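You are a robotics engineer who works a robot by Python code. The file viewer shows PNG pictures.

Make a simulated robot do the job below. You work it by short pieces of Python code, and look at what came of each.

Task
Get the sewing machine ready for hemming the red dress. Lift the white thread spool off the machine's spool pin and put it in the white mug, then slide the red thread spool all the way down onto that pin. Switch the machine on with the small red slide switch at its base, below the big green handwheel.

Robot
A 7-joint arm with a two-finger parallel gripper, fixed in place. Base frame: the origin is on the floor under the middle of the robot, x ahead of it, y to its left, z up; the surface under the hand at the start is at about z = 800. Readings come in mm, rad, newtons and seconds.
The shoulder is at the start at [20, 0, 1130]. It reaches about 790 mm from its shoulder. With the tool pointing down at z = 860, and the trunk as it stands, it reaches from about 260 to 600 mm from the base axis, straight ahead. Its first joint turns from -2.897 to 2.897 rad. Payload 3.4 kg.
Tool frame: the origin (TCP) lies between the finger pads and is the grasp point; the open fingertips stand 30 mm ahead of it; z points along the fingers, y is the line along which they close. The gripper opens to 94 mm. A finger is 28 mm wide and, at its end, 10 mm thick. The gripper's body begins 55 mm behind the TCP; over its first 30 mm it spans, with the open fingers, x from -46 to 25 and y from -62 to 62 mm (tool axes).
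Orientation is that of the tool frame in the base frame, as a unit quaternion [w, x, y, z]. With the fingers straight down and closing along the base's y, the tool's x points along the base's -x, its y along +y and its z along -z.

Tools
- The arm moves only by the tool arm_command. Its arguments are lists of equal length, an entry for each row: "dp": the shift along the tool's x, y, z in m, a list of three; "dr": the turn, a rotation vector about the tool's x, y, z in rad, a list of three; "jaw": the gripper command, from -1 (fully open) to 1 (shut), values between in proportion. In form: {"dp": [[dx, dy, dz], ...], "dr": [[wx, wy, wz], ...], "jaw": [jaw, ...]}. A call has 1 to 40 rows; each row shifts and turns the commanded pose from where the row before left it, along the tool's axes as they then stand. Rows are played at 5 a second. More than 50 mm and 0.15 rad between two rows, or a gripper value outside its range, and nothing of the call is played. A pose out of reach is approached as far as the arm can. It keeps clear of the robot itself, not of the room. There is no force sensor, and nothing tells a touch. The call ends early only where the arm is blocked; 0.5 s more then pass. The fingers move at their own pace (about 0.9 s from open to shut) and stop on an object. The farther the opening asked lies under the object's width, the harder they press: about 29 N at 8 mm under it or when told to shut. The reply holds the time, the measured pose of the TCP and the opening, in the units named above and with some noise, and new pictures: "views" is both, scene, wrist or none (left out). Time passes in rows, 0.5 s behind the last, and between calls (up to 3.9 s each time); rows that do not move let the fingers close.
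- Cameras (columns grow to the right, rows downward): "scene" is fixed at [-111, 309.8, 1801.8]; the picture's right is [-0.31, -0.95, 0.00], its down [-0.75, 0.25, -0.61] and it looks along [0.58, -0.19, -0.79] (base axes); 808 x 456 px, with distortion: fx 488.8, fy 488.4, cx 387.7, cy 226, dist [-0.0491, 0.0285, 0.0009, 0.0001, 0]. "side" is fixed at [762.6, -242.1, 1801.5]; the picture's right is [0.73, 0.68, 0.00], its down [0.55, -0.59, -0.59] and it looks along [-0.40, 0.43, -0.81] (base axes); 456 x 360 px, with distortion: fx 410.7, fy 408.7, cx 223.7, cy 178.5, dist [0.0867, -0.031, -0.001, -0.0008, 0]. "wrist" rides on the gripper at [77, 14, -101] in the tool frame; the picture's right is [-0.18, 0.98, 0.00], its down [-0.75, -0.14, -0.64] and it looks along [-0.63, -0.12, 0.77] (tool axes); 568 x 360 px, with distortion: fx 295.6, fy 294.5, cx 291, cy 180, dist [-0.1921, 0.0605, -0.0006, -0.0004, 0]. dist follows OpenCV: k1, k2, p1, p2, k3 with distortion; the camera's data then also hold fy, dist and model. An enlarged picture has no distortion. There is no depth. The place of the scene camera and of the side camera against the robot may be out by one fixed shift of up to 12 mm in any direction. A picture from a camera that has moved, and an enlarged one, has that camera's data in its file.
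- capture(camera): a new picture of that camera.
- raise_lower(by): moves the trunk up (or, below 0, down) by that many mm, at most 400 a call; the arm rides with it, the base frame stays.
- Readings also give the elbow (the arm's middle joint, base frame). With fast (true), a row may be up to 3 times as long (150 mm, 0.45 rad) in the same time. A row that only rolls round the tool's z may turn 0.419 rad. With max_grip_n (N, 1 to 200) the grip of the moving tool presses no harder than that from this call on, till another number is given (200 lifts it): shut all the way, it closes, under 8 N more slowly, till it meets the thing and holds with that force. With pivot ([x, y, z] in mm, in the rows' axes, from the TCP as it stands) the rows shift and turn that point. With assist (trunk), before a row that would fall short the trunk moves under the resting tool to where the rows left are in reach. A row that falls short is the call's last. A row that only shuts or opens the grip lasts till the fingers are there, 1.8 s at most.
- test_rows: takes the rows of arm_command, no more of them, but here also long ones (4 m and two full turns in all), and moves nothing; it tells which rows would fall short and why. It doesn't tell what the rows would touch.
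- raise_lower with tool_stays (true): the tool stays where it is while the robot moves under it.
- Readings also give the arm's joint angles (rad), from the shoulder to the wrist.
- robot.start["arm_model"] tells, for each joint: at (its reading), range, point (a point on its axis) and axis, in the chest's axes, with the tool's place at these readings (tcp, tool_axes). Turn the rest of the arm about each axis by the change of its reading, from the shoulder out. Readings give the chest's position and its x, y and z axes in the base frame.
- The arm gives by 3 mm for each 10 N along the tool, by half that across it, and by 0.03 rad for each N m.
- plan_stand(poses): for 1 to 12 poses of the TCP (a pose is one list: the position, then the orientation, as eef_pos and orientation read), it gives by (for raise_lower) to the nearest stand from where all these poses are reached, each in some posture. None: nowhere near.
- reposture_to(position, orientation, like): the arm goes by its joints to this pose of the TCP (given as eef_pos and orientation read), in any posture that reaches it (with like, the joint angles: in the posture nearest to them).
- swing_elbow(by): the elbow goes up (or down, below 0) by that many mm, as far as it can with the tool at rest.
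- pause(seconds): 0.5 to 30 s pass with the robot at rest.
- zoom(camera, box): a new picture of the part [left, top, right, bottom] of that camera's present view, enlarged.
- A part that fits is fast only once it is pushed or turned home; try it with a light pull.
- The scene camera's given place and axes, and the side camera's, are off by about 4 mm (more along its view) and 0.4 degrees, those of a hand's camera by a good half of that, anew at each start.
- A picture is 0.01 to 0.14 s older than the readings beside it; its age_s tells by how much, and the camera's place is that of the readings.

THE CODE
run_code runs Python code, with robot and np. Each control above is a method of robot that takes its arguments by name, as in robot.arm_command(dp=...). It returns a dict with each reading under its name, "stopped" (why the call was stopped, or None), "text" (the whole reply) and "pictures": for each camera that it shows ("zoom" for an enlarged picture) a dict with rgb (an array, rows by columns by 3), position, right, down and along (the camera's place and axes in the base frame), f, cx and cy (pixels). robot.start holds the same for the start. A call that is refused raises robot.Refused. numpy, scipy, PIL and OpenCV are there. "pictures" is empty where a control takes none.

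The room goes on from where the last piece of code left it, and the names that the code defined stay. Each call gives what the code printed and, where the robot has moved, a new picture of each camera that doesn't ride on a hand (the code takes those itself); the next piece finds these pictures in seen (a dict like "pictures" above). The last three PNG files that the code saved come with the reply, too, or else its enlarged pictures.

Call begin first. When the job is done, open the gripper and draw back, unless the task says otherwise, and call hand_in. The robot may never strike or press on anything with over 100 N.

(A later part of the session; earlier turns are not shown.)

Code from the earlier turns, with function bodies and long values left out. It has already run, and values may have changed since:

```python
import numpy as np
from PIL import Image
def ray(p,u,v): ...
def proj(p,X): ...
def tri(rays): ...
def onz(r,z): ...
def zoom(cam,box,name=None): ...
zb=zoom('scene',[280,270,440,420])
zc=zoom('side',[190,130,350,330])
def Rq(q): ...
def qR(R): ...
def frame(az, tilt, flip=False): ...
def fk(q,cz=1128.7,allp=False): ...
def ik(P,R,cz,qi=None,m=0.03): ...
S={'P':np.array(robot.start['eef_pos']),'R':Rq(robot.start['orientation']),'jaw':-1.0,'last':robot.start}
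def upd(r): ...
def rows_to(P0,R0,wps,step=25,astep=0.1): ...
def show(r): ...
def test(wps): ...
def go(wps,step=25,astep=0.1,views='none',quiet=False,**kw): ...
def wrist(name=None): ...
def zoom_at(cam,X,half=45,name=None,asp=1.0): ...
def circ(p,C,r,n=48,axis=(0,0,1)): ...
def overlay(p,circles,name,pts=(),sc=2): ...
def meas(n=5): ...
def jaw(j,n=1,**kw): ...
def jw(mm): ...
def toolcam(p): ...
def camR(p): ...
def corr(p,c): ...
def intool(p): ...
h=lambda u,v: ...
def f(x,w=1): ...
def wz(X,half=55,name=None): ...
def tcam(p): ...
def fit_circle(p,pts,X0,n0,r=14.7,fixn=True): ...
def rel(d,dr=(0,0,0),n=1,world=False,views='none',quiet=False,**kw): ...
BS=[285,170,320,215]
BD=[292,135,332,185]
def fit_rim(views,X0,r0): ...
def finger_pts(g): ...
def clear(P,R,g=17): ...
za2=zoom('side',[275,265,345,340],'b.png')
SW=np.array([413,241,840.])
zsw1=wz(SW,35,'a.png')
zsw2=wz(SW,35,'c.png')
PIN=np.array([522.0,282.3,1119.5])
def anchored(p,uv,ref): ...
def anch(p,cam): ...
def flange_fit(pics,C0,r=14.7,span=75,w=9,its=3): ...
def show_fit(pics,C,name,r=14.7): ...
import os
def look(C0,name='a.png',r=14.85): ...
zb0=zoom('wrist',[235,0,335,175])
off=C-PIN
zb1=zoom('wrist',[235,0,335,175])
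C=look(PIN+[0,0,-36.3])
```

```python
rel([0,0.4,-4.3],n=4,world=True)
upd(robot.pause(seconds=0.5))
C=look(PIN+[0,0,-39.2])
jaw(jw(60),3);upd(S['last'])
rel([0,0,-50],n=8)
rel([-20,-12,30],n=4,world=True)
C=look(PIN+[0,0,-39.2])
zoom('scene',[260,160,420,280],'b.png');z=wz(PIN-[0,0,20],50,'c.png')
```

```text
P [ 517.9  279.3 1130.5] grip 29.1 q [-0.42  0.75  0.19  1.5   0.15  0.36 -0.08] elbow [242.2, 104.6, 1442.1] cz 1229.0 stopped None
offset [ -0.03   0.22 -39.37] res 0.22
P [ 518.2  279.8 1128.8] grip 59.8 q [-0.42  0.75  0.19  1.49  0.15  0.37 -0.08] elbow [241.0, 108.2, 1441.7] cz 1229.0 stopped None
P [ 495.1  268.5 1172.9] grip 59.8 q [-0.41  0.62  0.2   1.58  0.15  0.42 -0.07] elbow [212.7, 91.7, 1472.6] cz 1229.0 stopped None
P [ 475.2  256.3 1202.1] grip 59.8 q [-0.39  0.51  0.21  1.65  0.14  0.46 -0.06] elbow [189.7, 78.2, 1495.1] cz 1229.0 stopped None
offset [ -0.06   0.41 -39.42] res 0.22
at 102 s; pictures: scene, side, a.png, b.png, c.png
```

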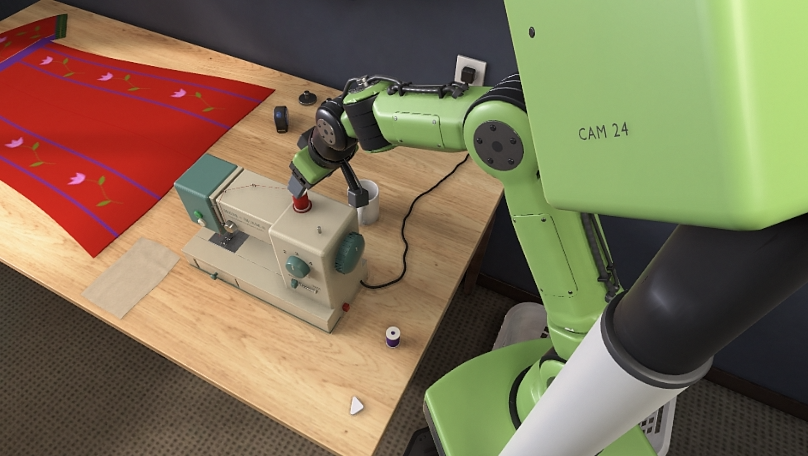

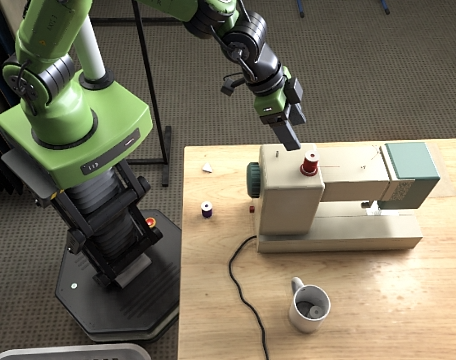

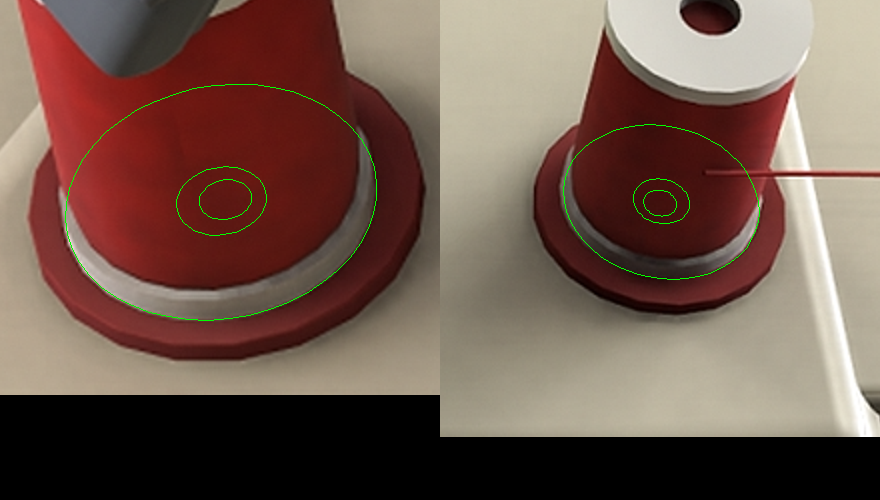

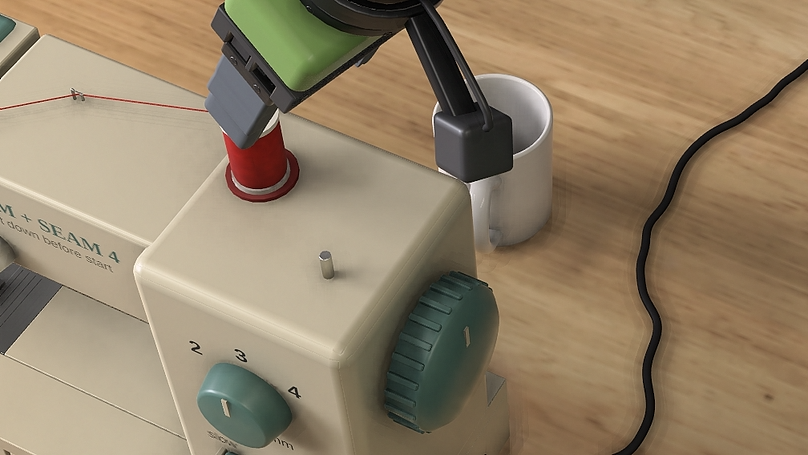

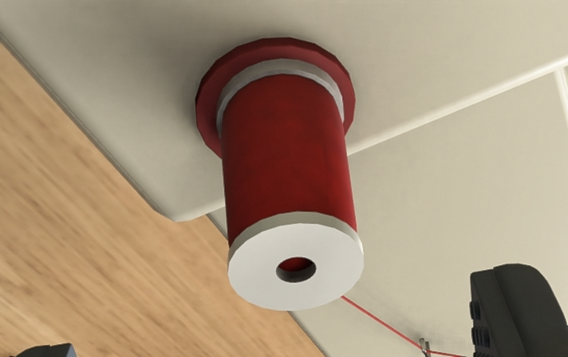

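```python
off_sc=zoom('scene',[165,140,385,345],'a.png');off_sd=zoom('side',[235,130,445,265]);off_head=zoom('scene',[170,185,270,275])
off_sw=zoom('scene',[325,285,375,330]);off_sw2=zoom('side',[235,190,270,230])
jaw(-1,2);upd(S['last'])
RS=frame(46,25)
wps=[([330,190,1190],frame(38,25)),([320,160,1100],RS),([335,165,930],RS)]
test(wps)
go(wps,step=20)
w=wrist('b.png');zsw3=wz(SW,45,'c.png')
```

```text
P [ 477.1  256.7 1202. ] grip 94.1 q [-0.39  0.51  0.21  1.66  0.14  0.46 -0.06] elbow [189.7, 78.2, 1495.1] cz 1229.0 stopped None
every row is in reach
P [332.2 165.  927.7] grip 94.1 q [-0.22  1.01  0.15  2.34 -0.1  -0.59 -0.57] elbow [302.4, 69.3, 1372.2] cz 1229.0 stopped None
 err [-2.8  0.  -2.3] [0.02 0.04 0.05]
at 108 s; pictures: scene, side, a.png, b.png, c.png
```

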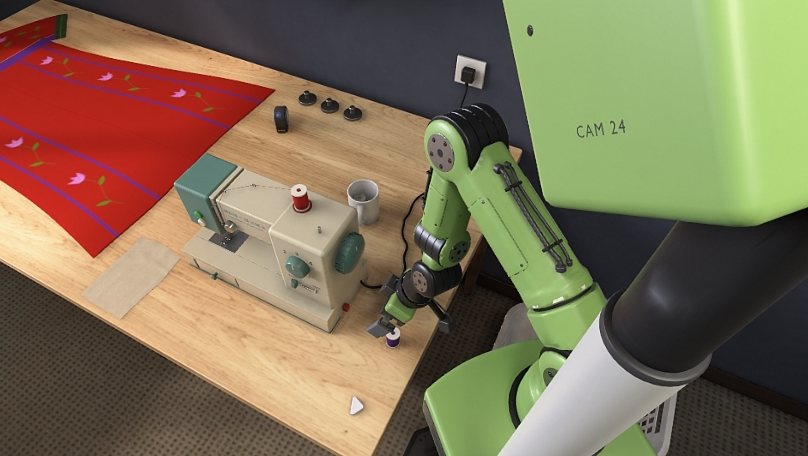

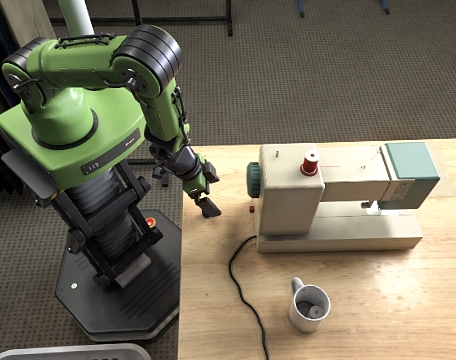

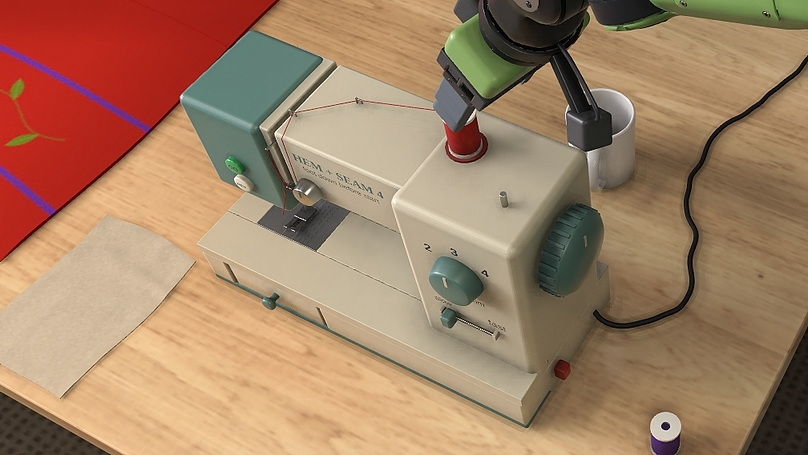

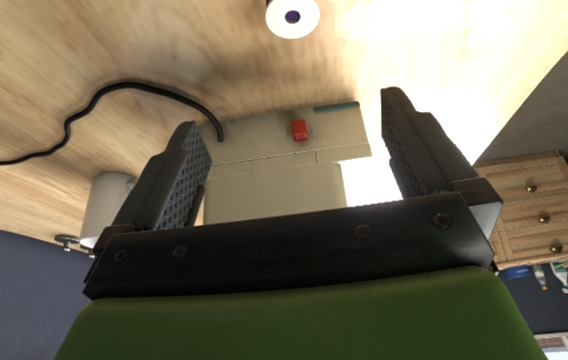

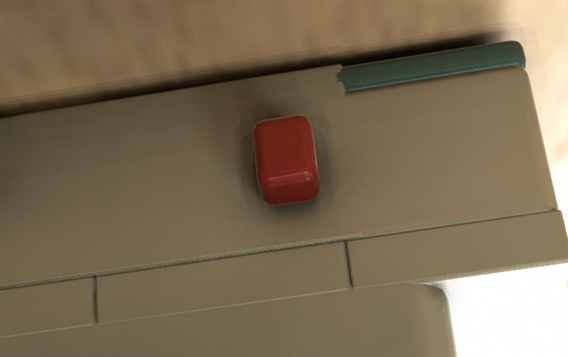

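```python
SF,e=tri([ray(zsw1,289,126),ray(zsw2,291,127),ray(zsw3,284,146)]);print('outer face centre',SF,e)
# seam junctions on the end face
J1,e=tri([ray(zsw1,43,296),ray(zsw2,51,307),ray(zsw3,95,276)]);print(J1,e)
J2,e=tri([ray(zsw2,390,259),ray(zsw3,346,240)]);print(J2,e)
T1,e=tri([ray(zsw1,430,68),ray(zsw2,430,33),ray(zsw3,344,94)]);print('trim end',T1,e)
dd=J2-J1;print('face az',np.degrees(np.arctan2(dd[1],dd[0]))-90,np.linalg.norm(dd))
TZ=799.2
a=onz(ray(zsw3,0,118),TZ+2);b=onz(ray(zsw3,340,65),TZ+2);dd=b-a;print(a,b,np.degrees(np.arctan2(dd[1],dd[0]))-90)
a=onz(ray(zc,207,222),TZ);b=onz(ray(zc,455,222),TZ);dd=b-a;print(np.degrees(np.arctan2(dd[1],dd[0])))
a=onz(ray(zb,314,191),TZ);b=onz(ray(zb,0,40),TZ);dd=b-a;print(np.degrees(np.arctan2(dd[1],dd[0])))
```

```text
outer face centre [408.93 239.77 835.74] [0.68, 0.62, 0.93]
[452.06 214.1  855.06] [0.63, 0.67, 1.14]
[410.92 257.09 854.99] [0.76, 0.76]
trim end [407.43 260.08 813.25] [0.74, 0.73, 1.32]
face az 43.742226250081245 59.500421823157076
[474.64 199.74 801.2 ] [411.64 264.12 801.2 ] 44.37788730310038
43.21299998460017
45.2509033814385
at 108 s; pictures: none, as the robot has not moved
```

```python
aM=np.radians(44);hM=np.array([np.cos(aM),np.sin(aM),0]);yM=np.array([-np.sin(aM),np.cos(aM),0])
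def M(a,b,z): return a*hM+b*yM+np.array([0,0,z])
def toM(X): return np.array([X@hM,X@yM,X[2]])
print(toM(SF),toM(J1),toM(J2))
RSW=frame(44,33)
jaw(jw(44),2);upd(S['last'])
wps=[(M(415,-123.7,905),RSW),(M(425,-123.7,852),RSW)]
test(wps+[(M(442.4,-123.7,850.5),RSW)])
go(wps[:1],step=15);go(wps[1:],step=10)
print(toM(S['P']))
z=wz(SF,70)
def box(c,s): return [M(c[0]+i*s[0]/2,c[1]+j*s[1]/2,c[2]+k*s[2]/2) for i in(-1,1) for j in(-1,1) for k in(-1,1)]
overlay(z,[],'a.png',pts=box([467.3,-111.8,835.7],[13.4,12,16]))
zoom('scene',[320,265,400,345],'b.png');zoom('side',[205,170,285,250],'c.png');
```

```text
[ 460.72 -111.59  835.74] [ 473.91 -160.01  855.06] [ 474.18 -100.51  854.99]
P [334.1 164.7 928.8] grip 43.9 q [-0.22  1.01  0.15  2.35 -0.1  -0.6  -0.57] elbow [302.4, 69.3, 1372.2] cz 1229.0 stopped None
every row is in reach
P [384.4 201.4 904.6] grip 43.9 q [-0.22  1.14  0.18  2.14 -0.14 -0.64 -0.58] elbow [320.1, 72.1, 1331.3] cz 1229.0 stopped None
 err [-0.06  2.1  -0.4 ] [-0.15  0.1   0.19]
P [391.5 203.7 852.2] grip 43.9 q [-0.22  1.31  0.17  2.   -0.16 -0.66 -0.61] elbow [331.4, 74.5, 1280.3] cz 1229.0 stopped None
 err [-0.15 -2.55  0.2 ] [ 0.07  0.1  -0.14]
[ 423.12 -125.43  852.2 ]
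at 114 s; pictures: scene, side, a.png, b.png, c.png
```

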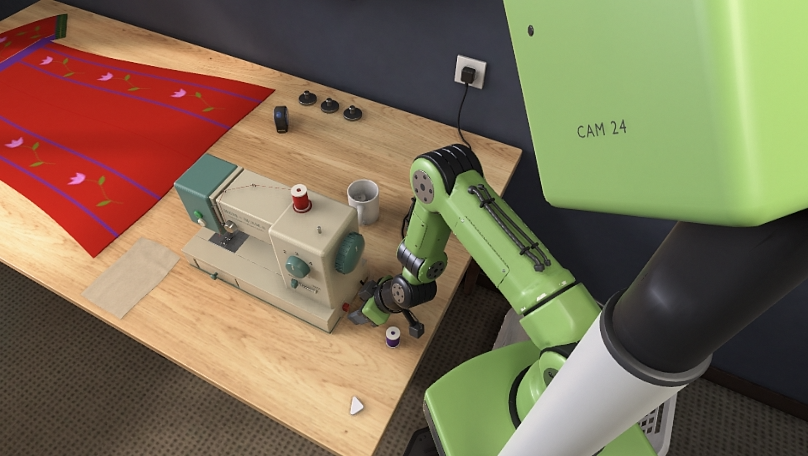

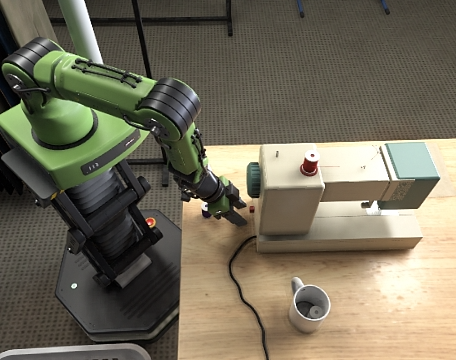

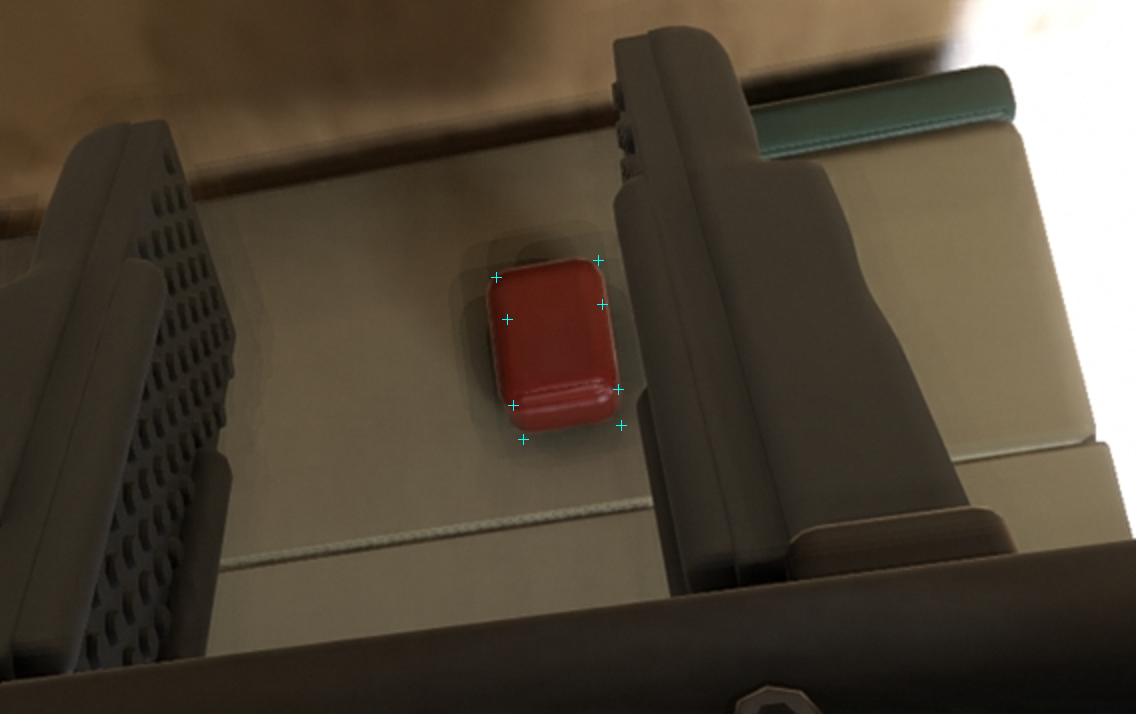

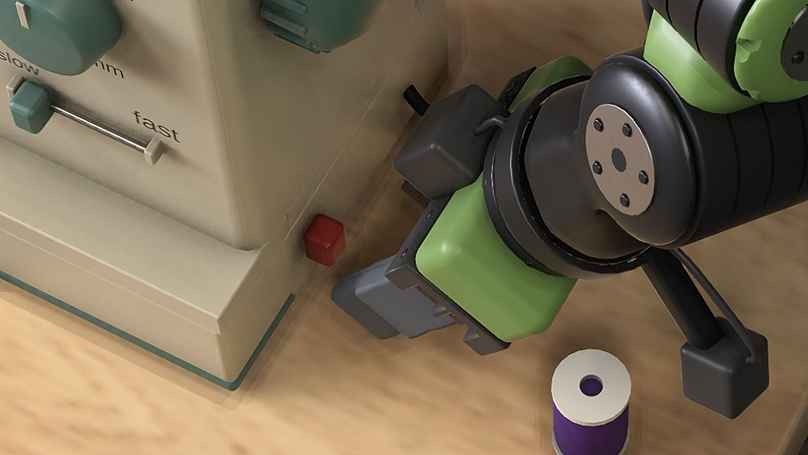

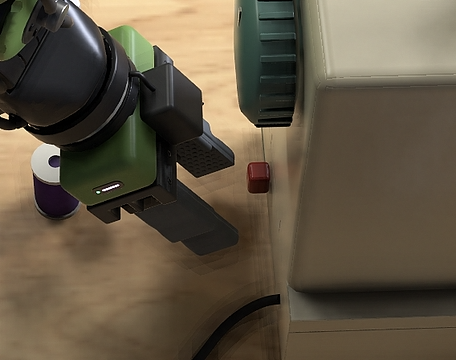

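```python
rel(M(0,2,-1.5),n=2,world=True)
rel(M(18,0,0),n=6,world=True);upd(robot.pause(seconds=0.5))
print(toM(S['P']))
BWS=[210,60,370,220]
zA=zoom('wrist',BWS,'a.png')
sA=zoom('scene',[325,285,375,330],'b.png');dA=zoom('side',[230,190,275,235],'c.png')
```

```text
P [389.5 206.5 850.9] grip 43.9 q [-0.23  1.32  0.17  2.   -0.15 -0.67 -0.6 ] elbow [326.3, 77.8, 1279.1] cz 1229.0 stopped None
P [403.5 217.6 851.7] grip 43.9 q [-0.25  1.31  0.18  1.93 -0.12 -0.61 -0.56] elbow [330.1, 85.1, 1282.8] cz 1229.0 stopped None
[ 440.98 -123.63  851.5 ]
at 116 s; pictures: scene, side, a.png, b.png, c.png
```

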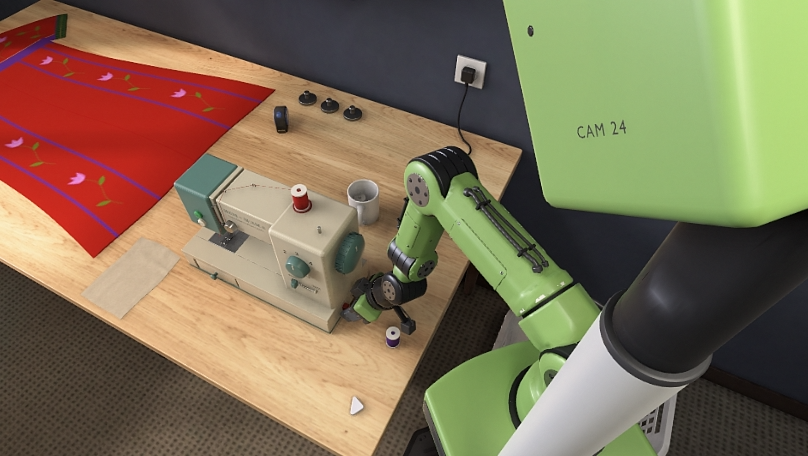

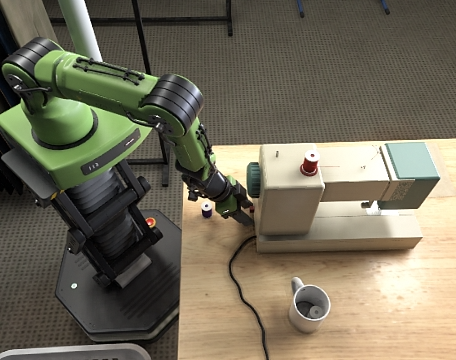

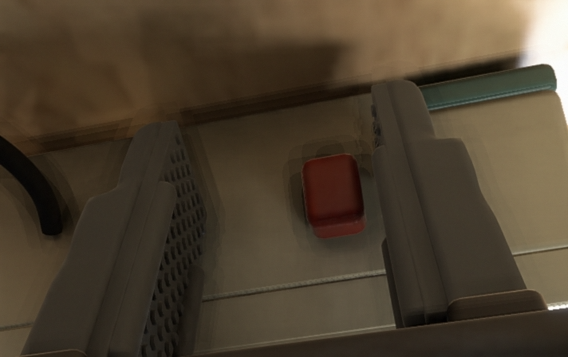

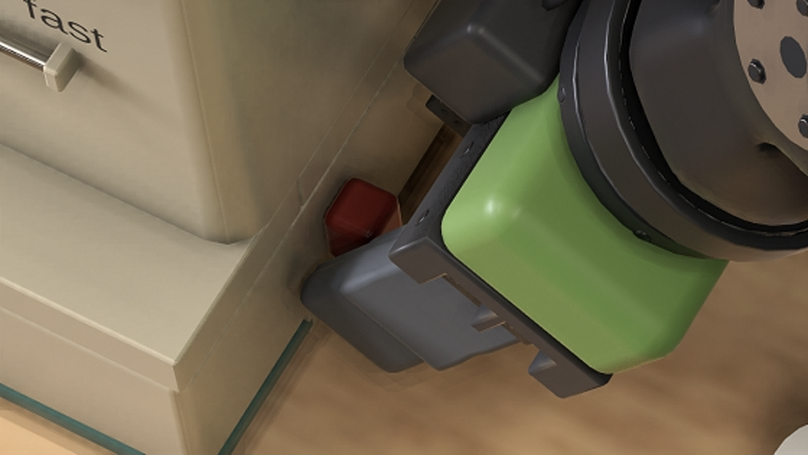

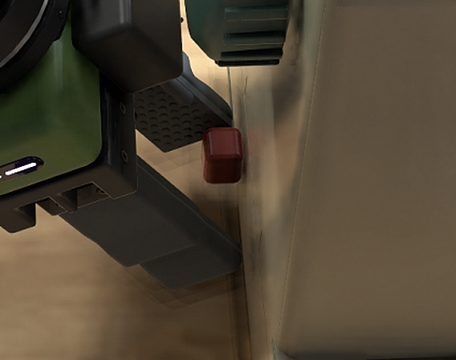

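```python
r=jaw(jw(22),5,max_grip_n=6)
r=robot.pause(seconds=1.0);upd(r);show(r)
zB=zoom('wrist',BWS)
Image.fromarray(np.vstack([zA['rgb'],zB['rgb']])).save('a.png')
sB=zoom('scene',[325,285,375,330],'b.png');dB=zoom('side',[230,190,275,235],'c.png')
```

```text
P [402.6 217.9 852.8] grip 22.6 q [-0.25  1.31  0.18  1.93 -0.12 -0.61 -0.56] elbow [327.1, 84.8, 1280.3] cz 1229.0 stopped None
P [402.6 217.9 852.8] grip 22.6 q [-0.25  1.31  0.18  1.93 -0.12 -0.61 -0.56] elbow [327.1, 84.8, 1280.3] cz 1229.0 stopped None
at 120 s; pictures: scene, side, a.png, b.png, c.png
```

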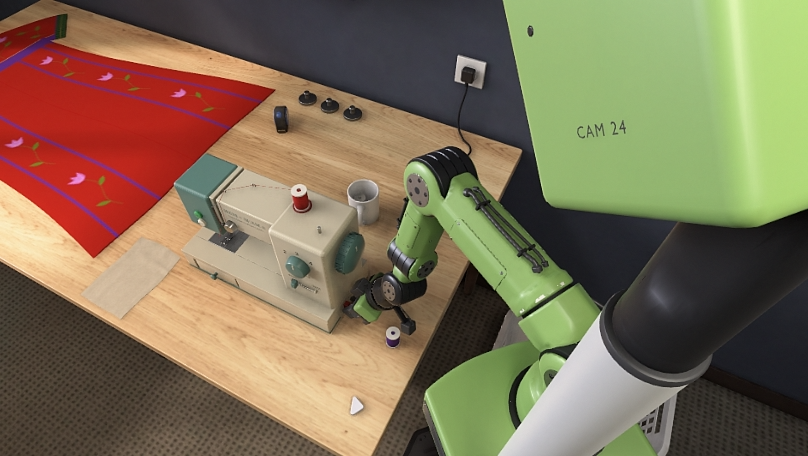

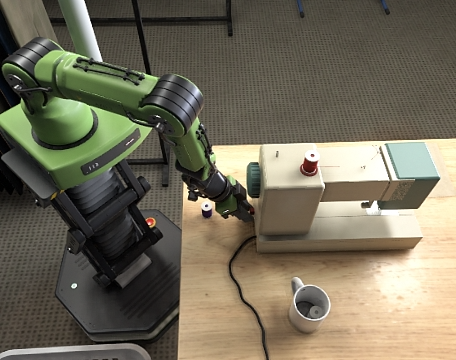

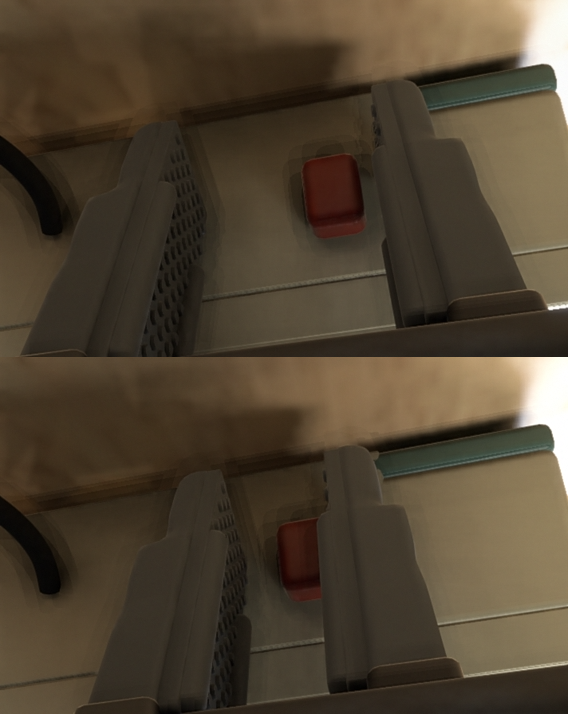

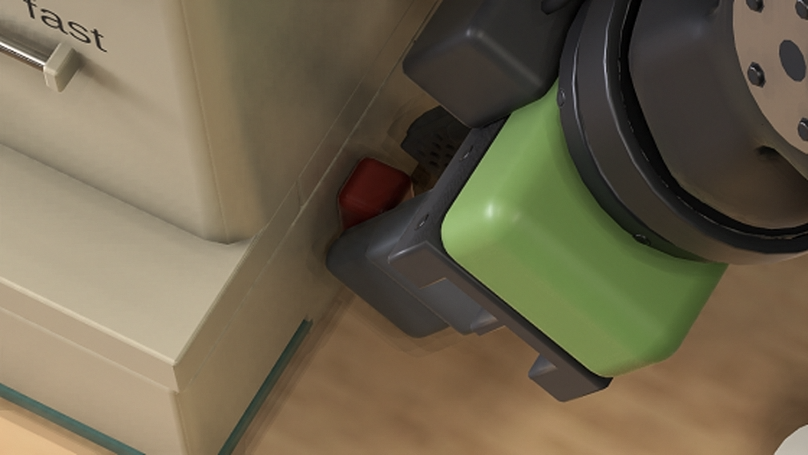

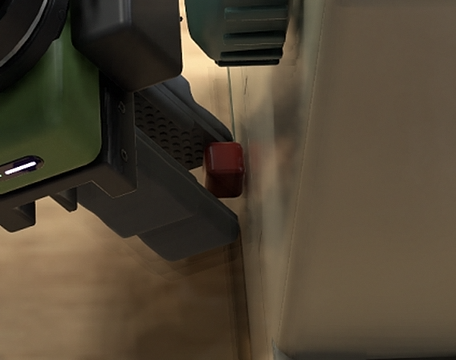

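```python
jaw(jw(42),3);upd(S['last'])
rel(M(0,-6.5,0),n=3,world=True);print(toM(S['P']))
zA2=zoom('wrist',BWS);sA2=zoom('scene',[325,285,375,330])
r=jaw(jw(14),6,max_grip_n=6)
r=robot.pause(seconds=1.0);upd(r);show(r)
zB=zoom('wrist',BWS)
Image.fromarray(np.vstack([zA2['rgb'],zB['rgb']])).save('a.png')
sB=zoom('scene',[325,285,375,330],'b.png');dB=zoom('side',[230,190,275,235],'c.png')
```

```text
P [403.  217.9 853.1] grip 41.3 q [-0.25  1.31  0.18  1.93 -0.12 -0.6  -0.56] elbow [326.7, 86.0, 1276.4] cz 1229.0 stopped None
P [406.7 212.6 851.6] grip 42.1 q [-0.24  1.31  0.17  1.92 -0.14 -0.59 -0.58] elbow [329.9, 81.9, 1276.5] cz 1229.0 stopped None
[ 440.24 -129.59  851.6 ]
P [405.5 215.2 851.3] grip 14.6 q [-0.24  1.32  0.17  1.92 -0.14 -0.59 -0.58] elbow [330.4, 81.7, 1280.0] cz 1229.0 stopped None
P [405.5 215.2 851.3] grip 14.6 q [-0.24  1.32  0.17  1.92 -0.14 -0.59 -0.58] elbow [330.4, 81.7, 1280.0] cz 1229.0 stopped None
at 127 s; pictures: scene, side, a.png, b.png, c.png
```

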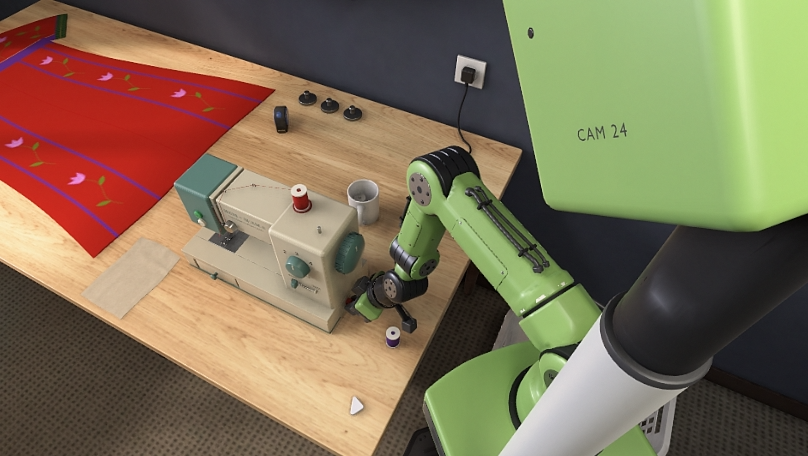

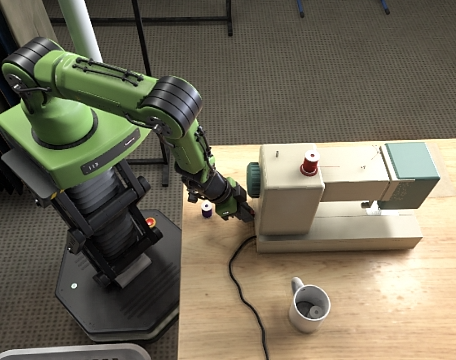

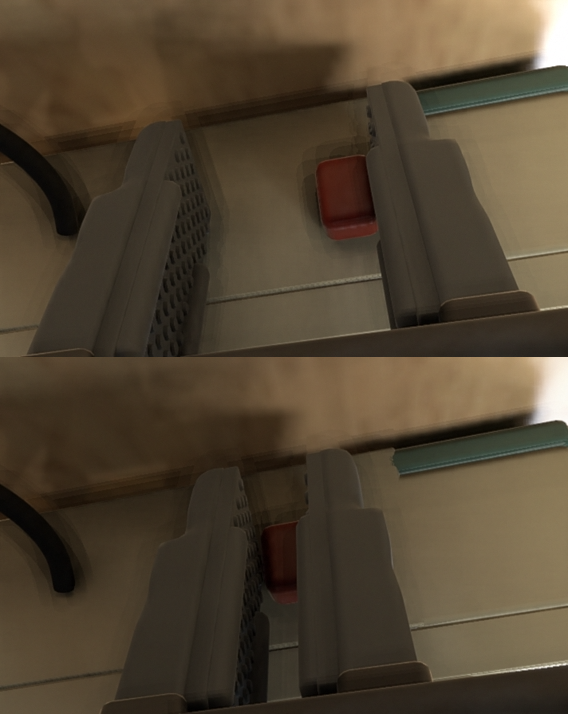

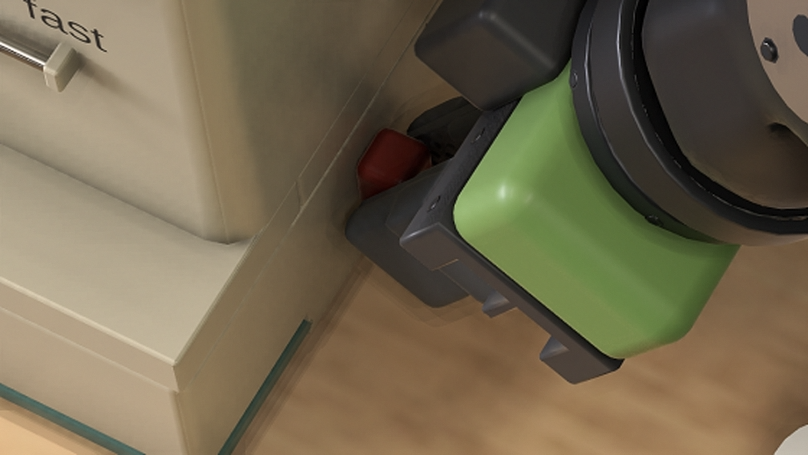

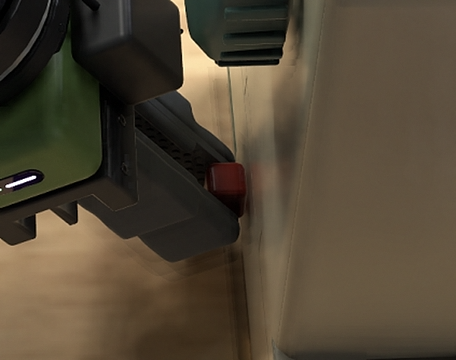

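```python
sHeld=sB
jaw(jw(40),3);upd(robot.pause(seconds=1.5));print(toM(S['P']))
zC=zoom('wrist',BWS);sC=zoom('scene',[325,285,375,330])
Image.fromarray(np.vstack([off_sw['rgb'][80:330,250:520],sA2['rgb'][80:330,250:520]])).save('t1.png')
Image.fromarray(np.hstack([p['rgb'][80:330,270:500] for p in (off_sw,sA2,sHeld,sC)])).save('a.png');os.remove('t1.png')
on_head=zoom('scene',[170,185,270,275])
Image.fromarray(np.vstack([off_head['rgb'],on_head['rgb']])).save('b.png')
Image.fromarray(zC['rgb']).save('c.png')
```

```text
P [408.1 212.8 850.3] grip 40.3 q [-0.24  1.32  0.17  1.92 -0.14 -0.6  -0.57] elbow [328.7, 81.6, 1273.3] cz 1229.0 stopped None
[ 441.31 -130.35  850.3 ]
at 130 s; pictures: scene, side, a.png, b.png, c.png
```

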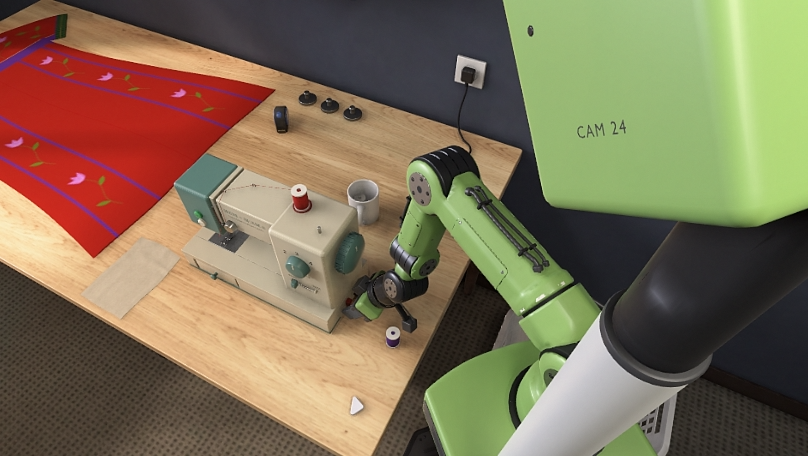

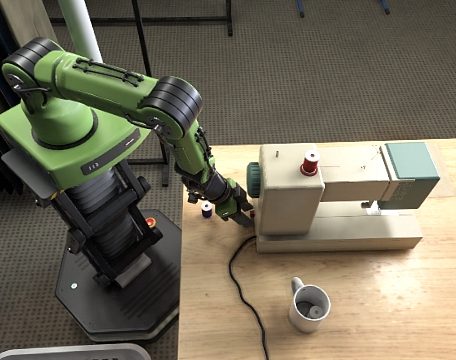

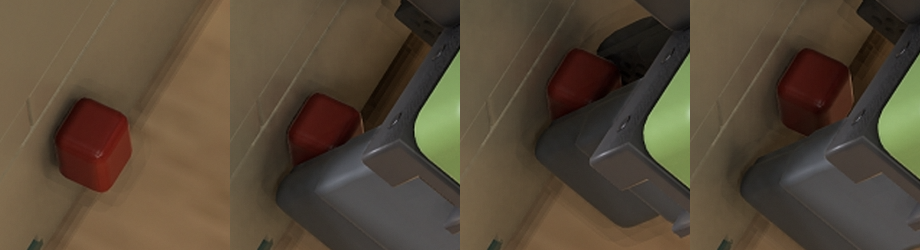

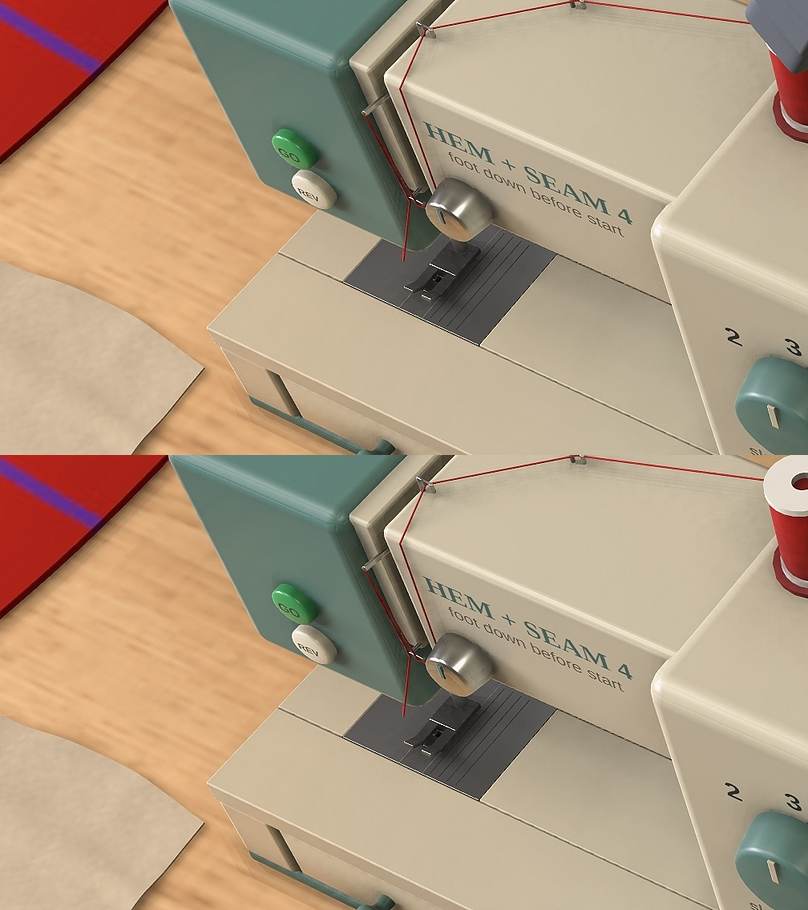

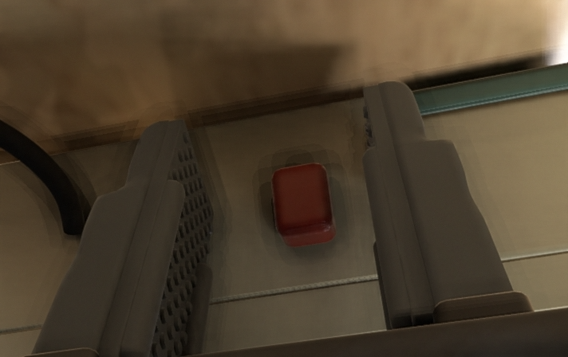

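```python
rel(M(-22,0,8),n=5,world=True)
rel(M(-5,0,70),n=6,world=True)
go([([330,150,1050],frame(40,25)),([345,60,1230],frame(10,5))],step=20)
jaw(-1,2,max_grip_n=200)
upd(robot.pause(seconds=2))
e_sc=zoom('scene',[165,140,385,345],'a.png');e_sd=zoom('side',[235,130,445,265])
Image.fromarray(np.hstack([off_sd['rgb'],e_sd['rgb']])).save('b.png')
e_sw=zoom('scene',[325,285,375,330]);e_mug=zoom('side',[275,265,345,340])
ec=zoom('side',[190,130,350,330])
Image.fromarray(np.hstack([zc['rgb'],ec['rgb']])).save('c.png')
print('mug moved since',np.abs(e_mug['rgb'][90:].astype(int)-za2['rgb'][90:].astype(int)).mean())
C=look(PIN+[0,0,-39.2],name='/tmp/x.png')
```

```text
P [391.7 197.6 858.9] grip 40.3 q [-0.21  1.29  0.16  2.02 -0.17 -0.67 -0.62] elbow [331.0, 71.2, 1286.8] cz 1229.0 stopped None
P [387.8 193.9 928.7] grip 40.3 q [-0.2   1.07  0.17  2.18 -0.15 -0.61 -0.57] elbow [308.9, 64.5, 1358.2] cz 1229.0 stopped None
P [ 347.8   59.6 1229.9] grip 40.3 q [-0.12  0.14  0.07  1.99  0.01  0.93  0.  ] elbow [98.1, 10.3, 1542.9] cz 1229.0 stopped None
 err [ 2.8 -0.4 -0.1] [-0.03  0.51  0.11]
P [ 345.8   59.  1230.4] grip 93.9 q [-0.12  0.14  0.07  2.    0.    0.93  0.  ] elbow [99.3, 11.0, 1544.2] cz 1229.9 stopped None
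mug moved since 2.531013103747022
offset [  0.13   0.43 -39.61] res 0.18
at 141 s; pictures: scene, side, b.png, c.png, x.png
```

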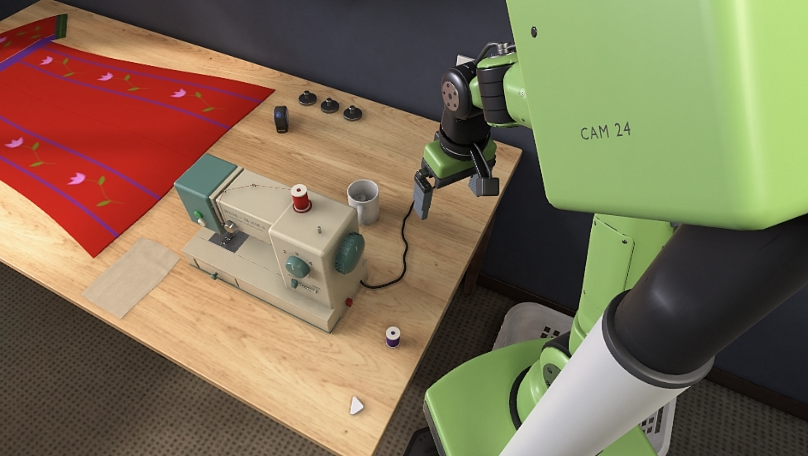

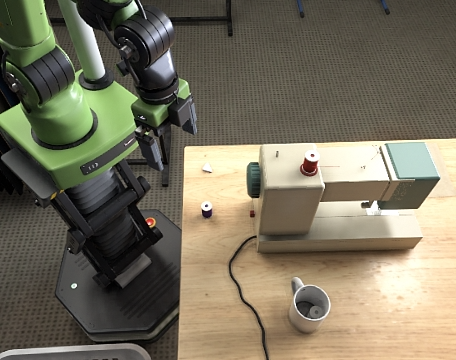

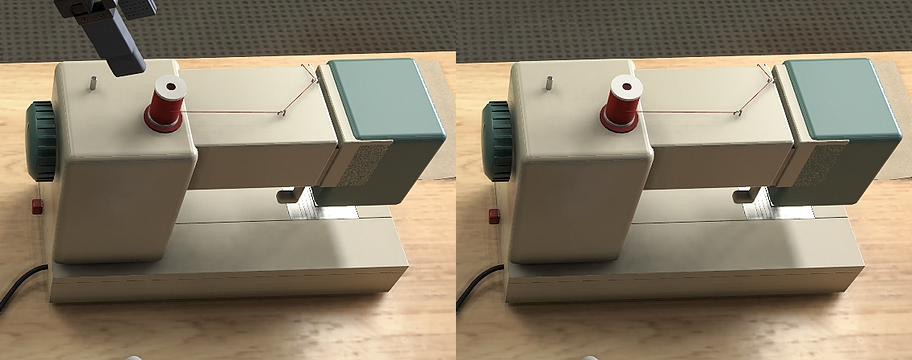

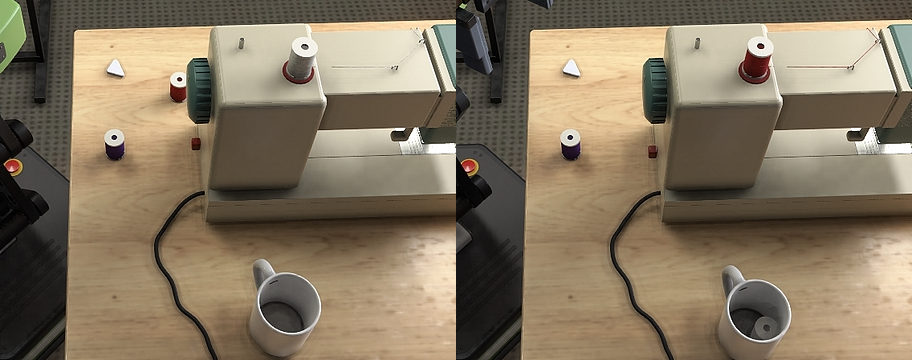

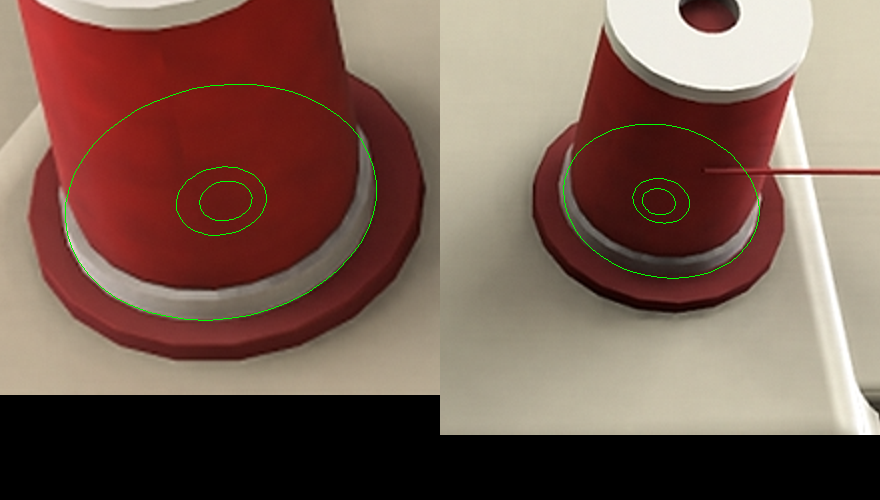

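```python
d=np.abs(e_sc['rgb'].astype(int)-off_sc['rgb'].astype(int)).max(2)
Image.fromarray(np.vstack([e_sc['rgb'],np.repeat(np.clip(d*4,0,255).astype(np.uint8)[...,None],3,2)])).save('a.png')
now=robot.capture(camera='scene')['pictures']['scene']['rgb']
d=np.abs(now.astype(int)-robot.start['pictures']['scene']['rgb'].astype(int)).max(2)
Image.fromarray(np.clip(d*3,0,255).astype(np.uint8)).save('b.png')
Image.fromarray(np.hstack([za2['rgb'],e_mug['rgb']])).save('c.png')
```

```text
at 141 s; pictures: a.png, b.png, c.png
```

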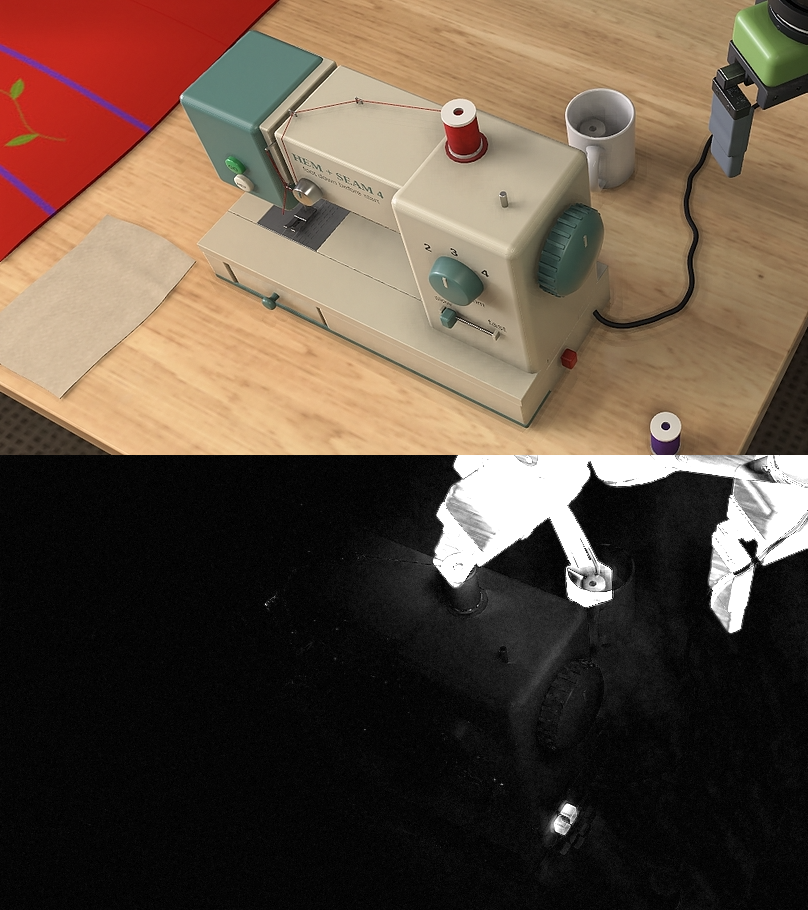

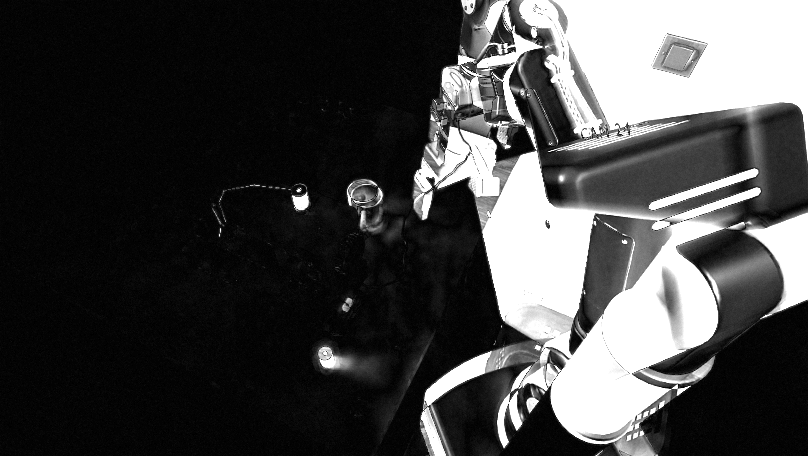

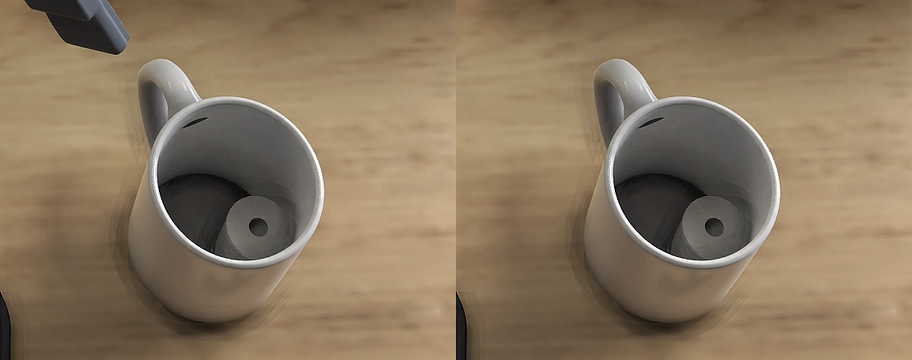

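Request:
hand_in()

```text
Handed in.
```

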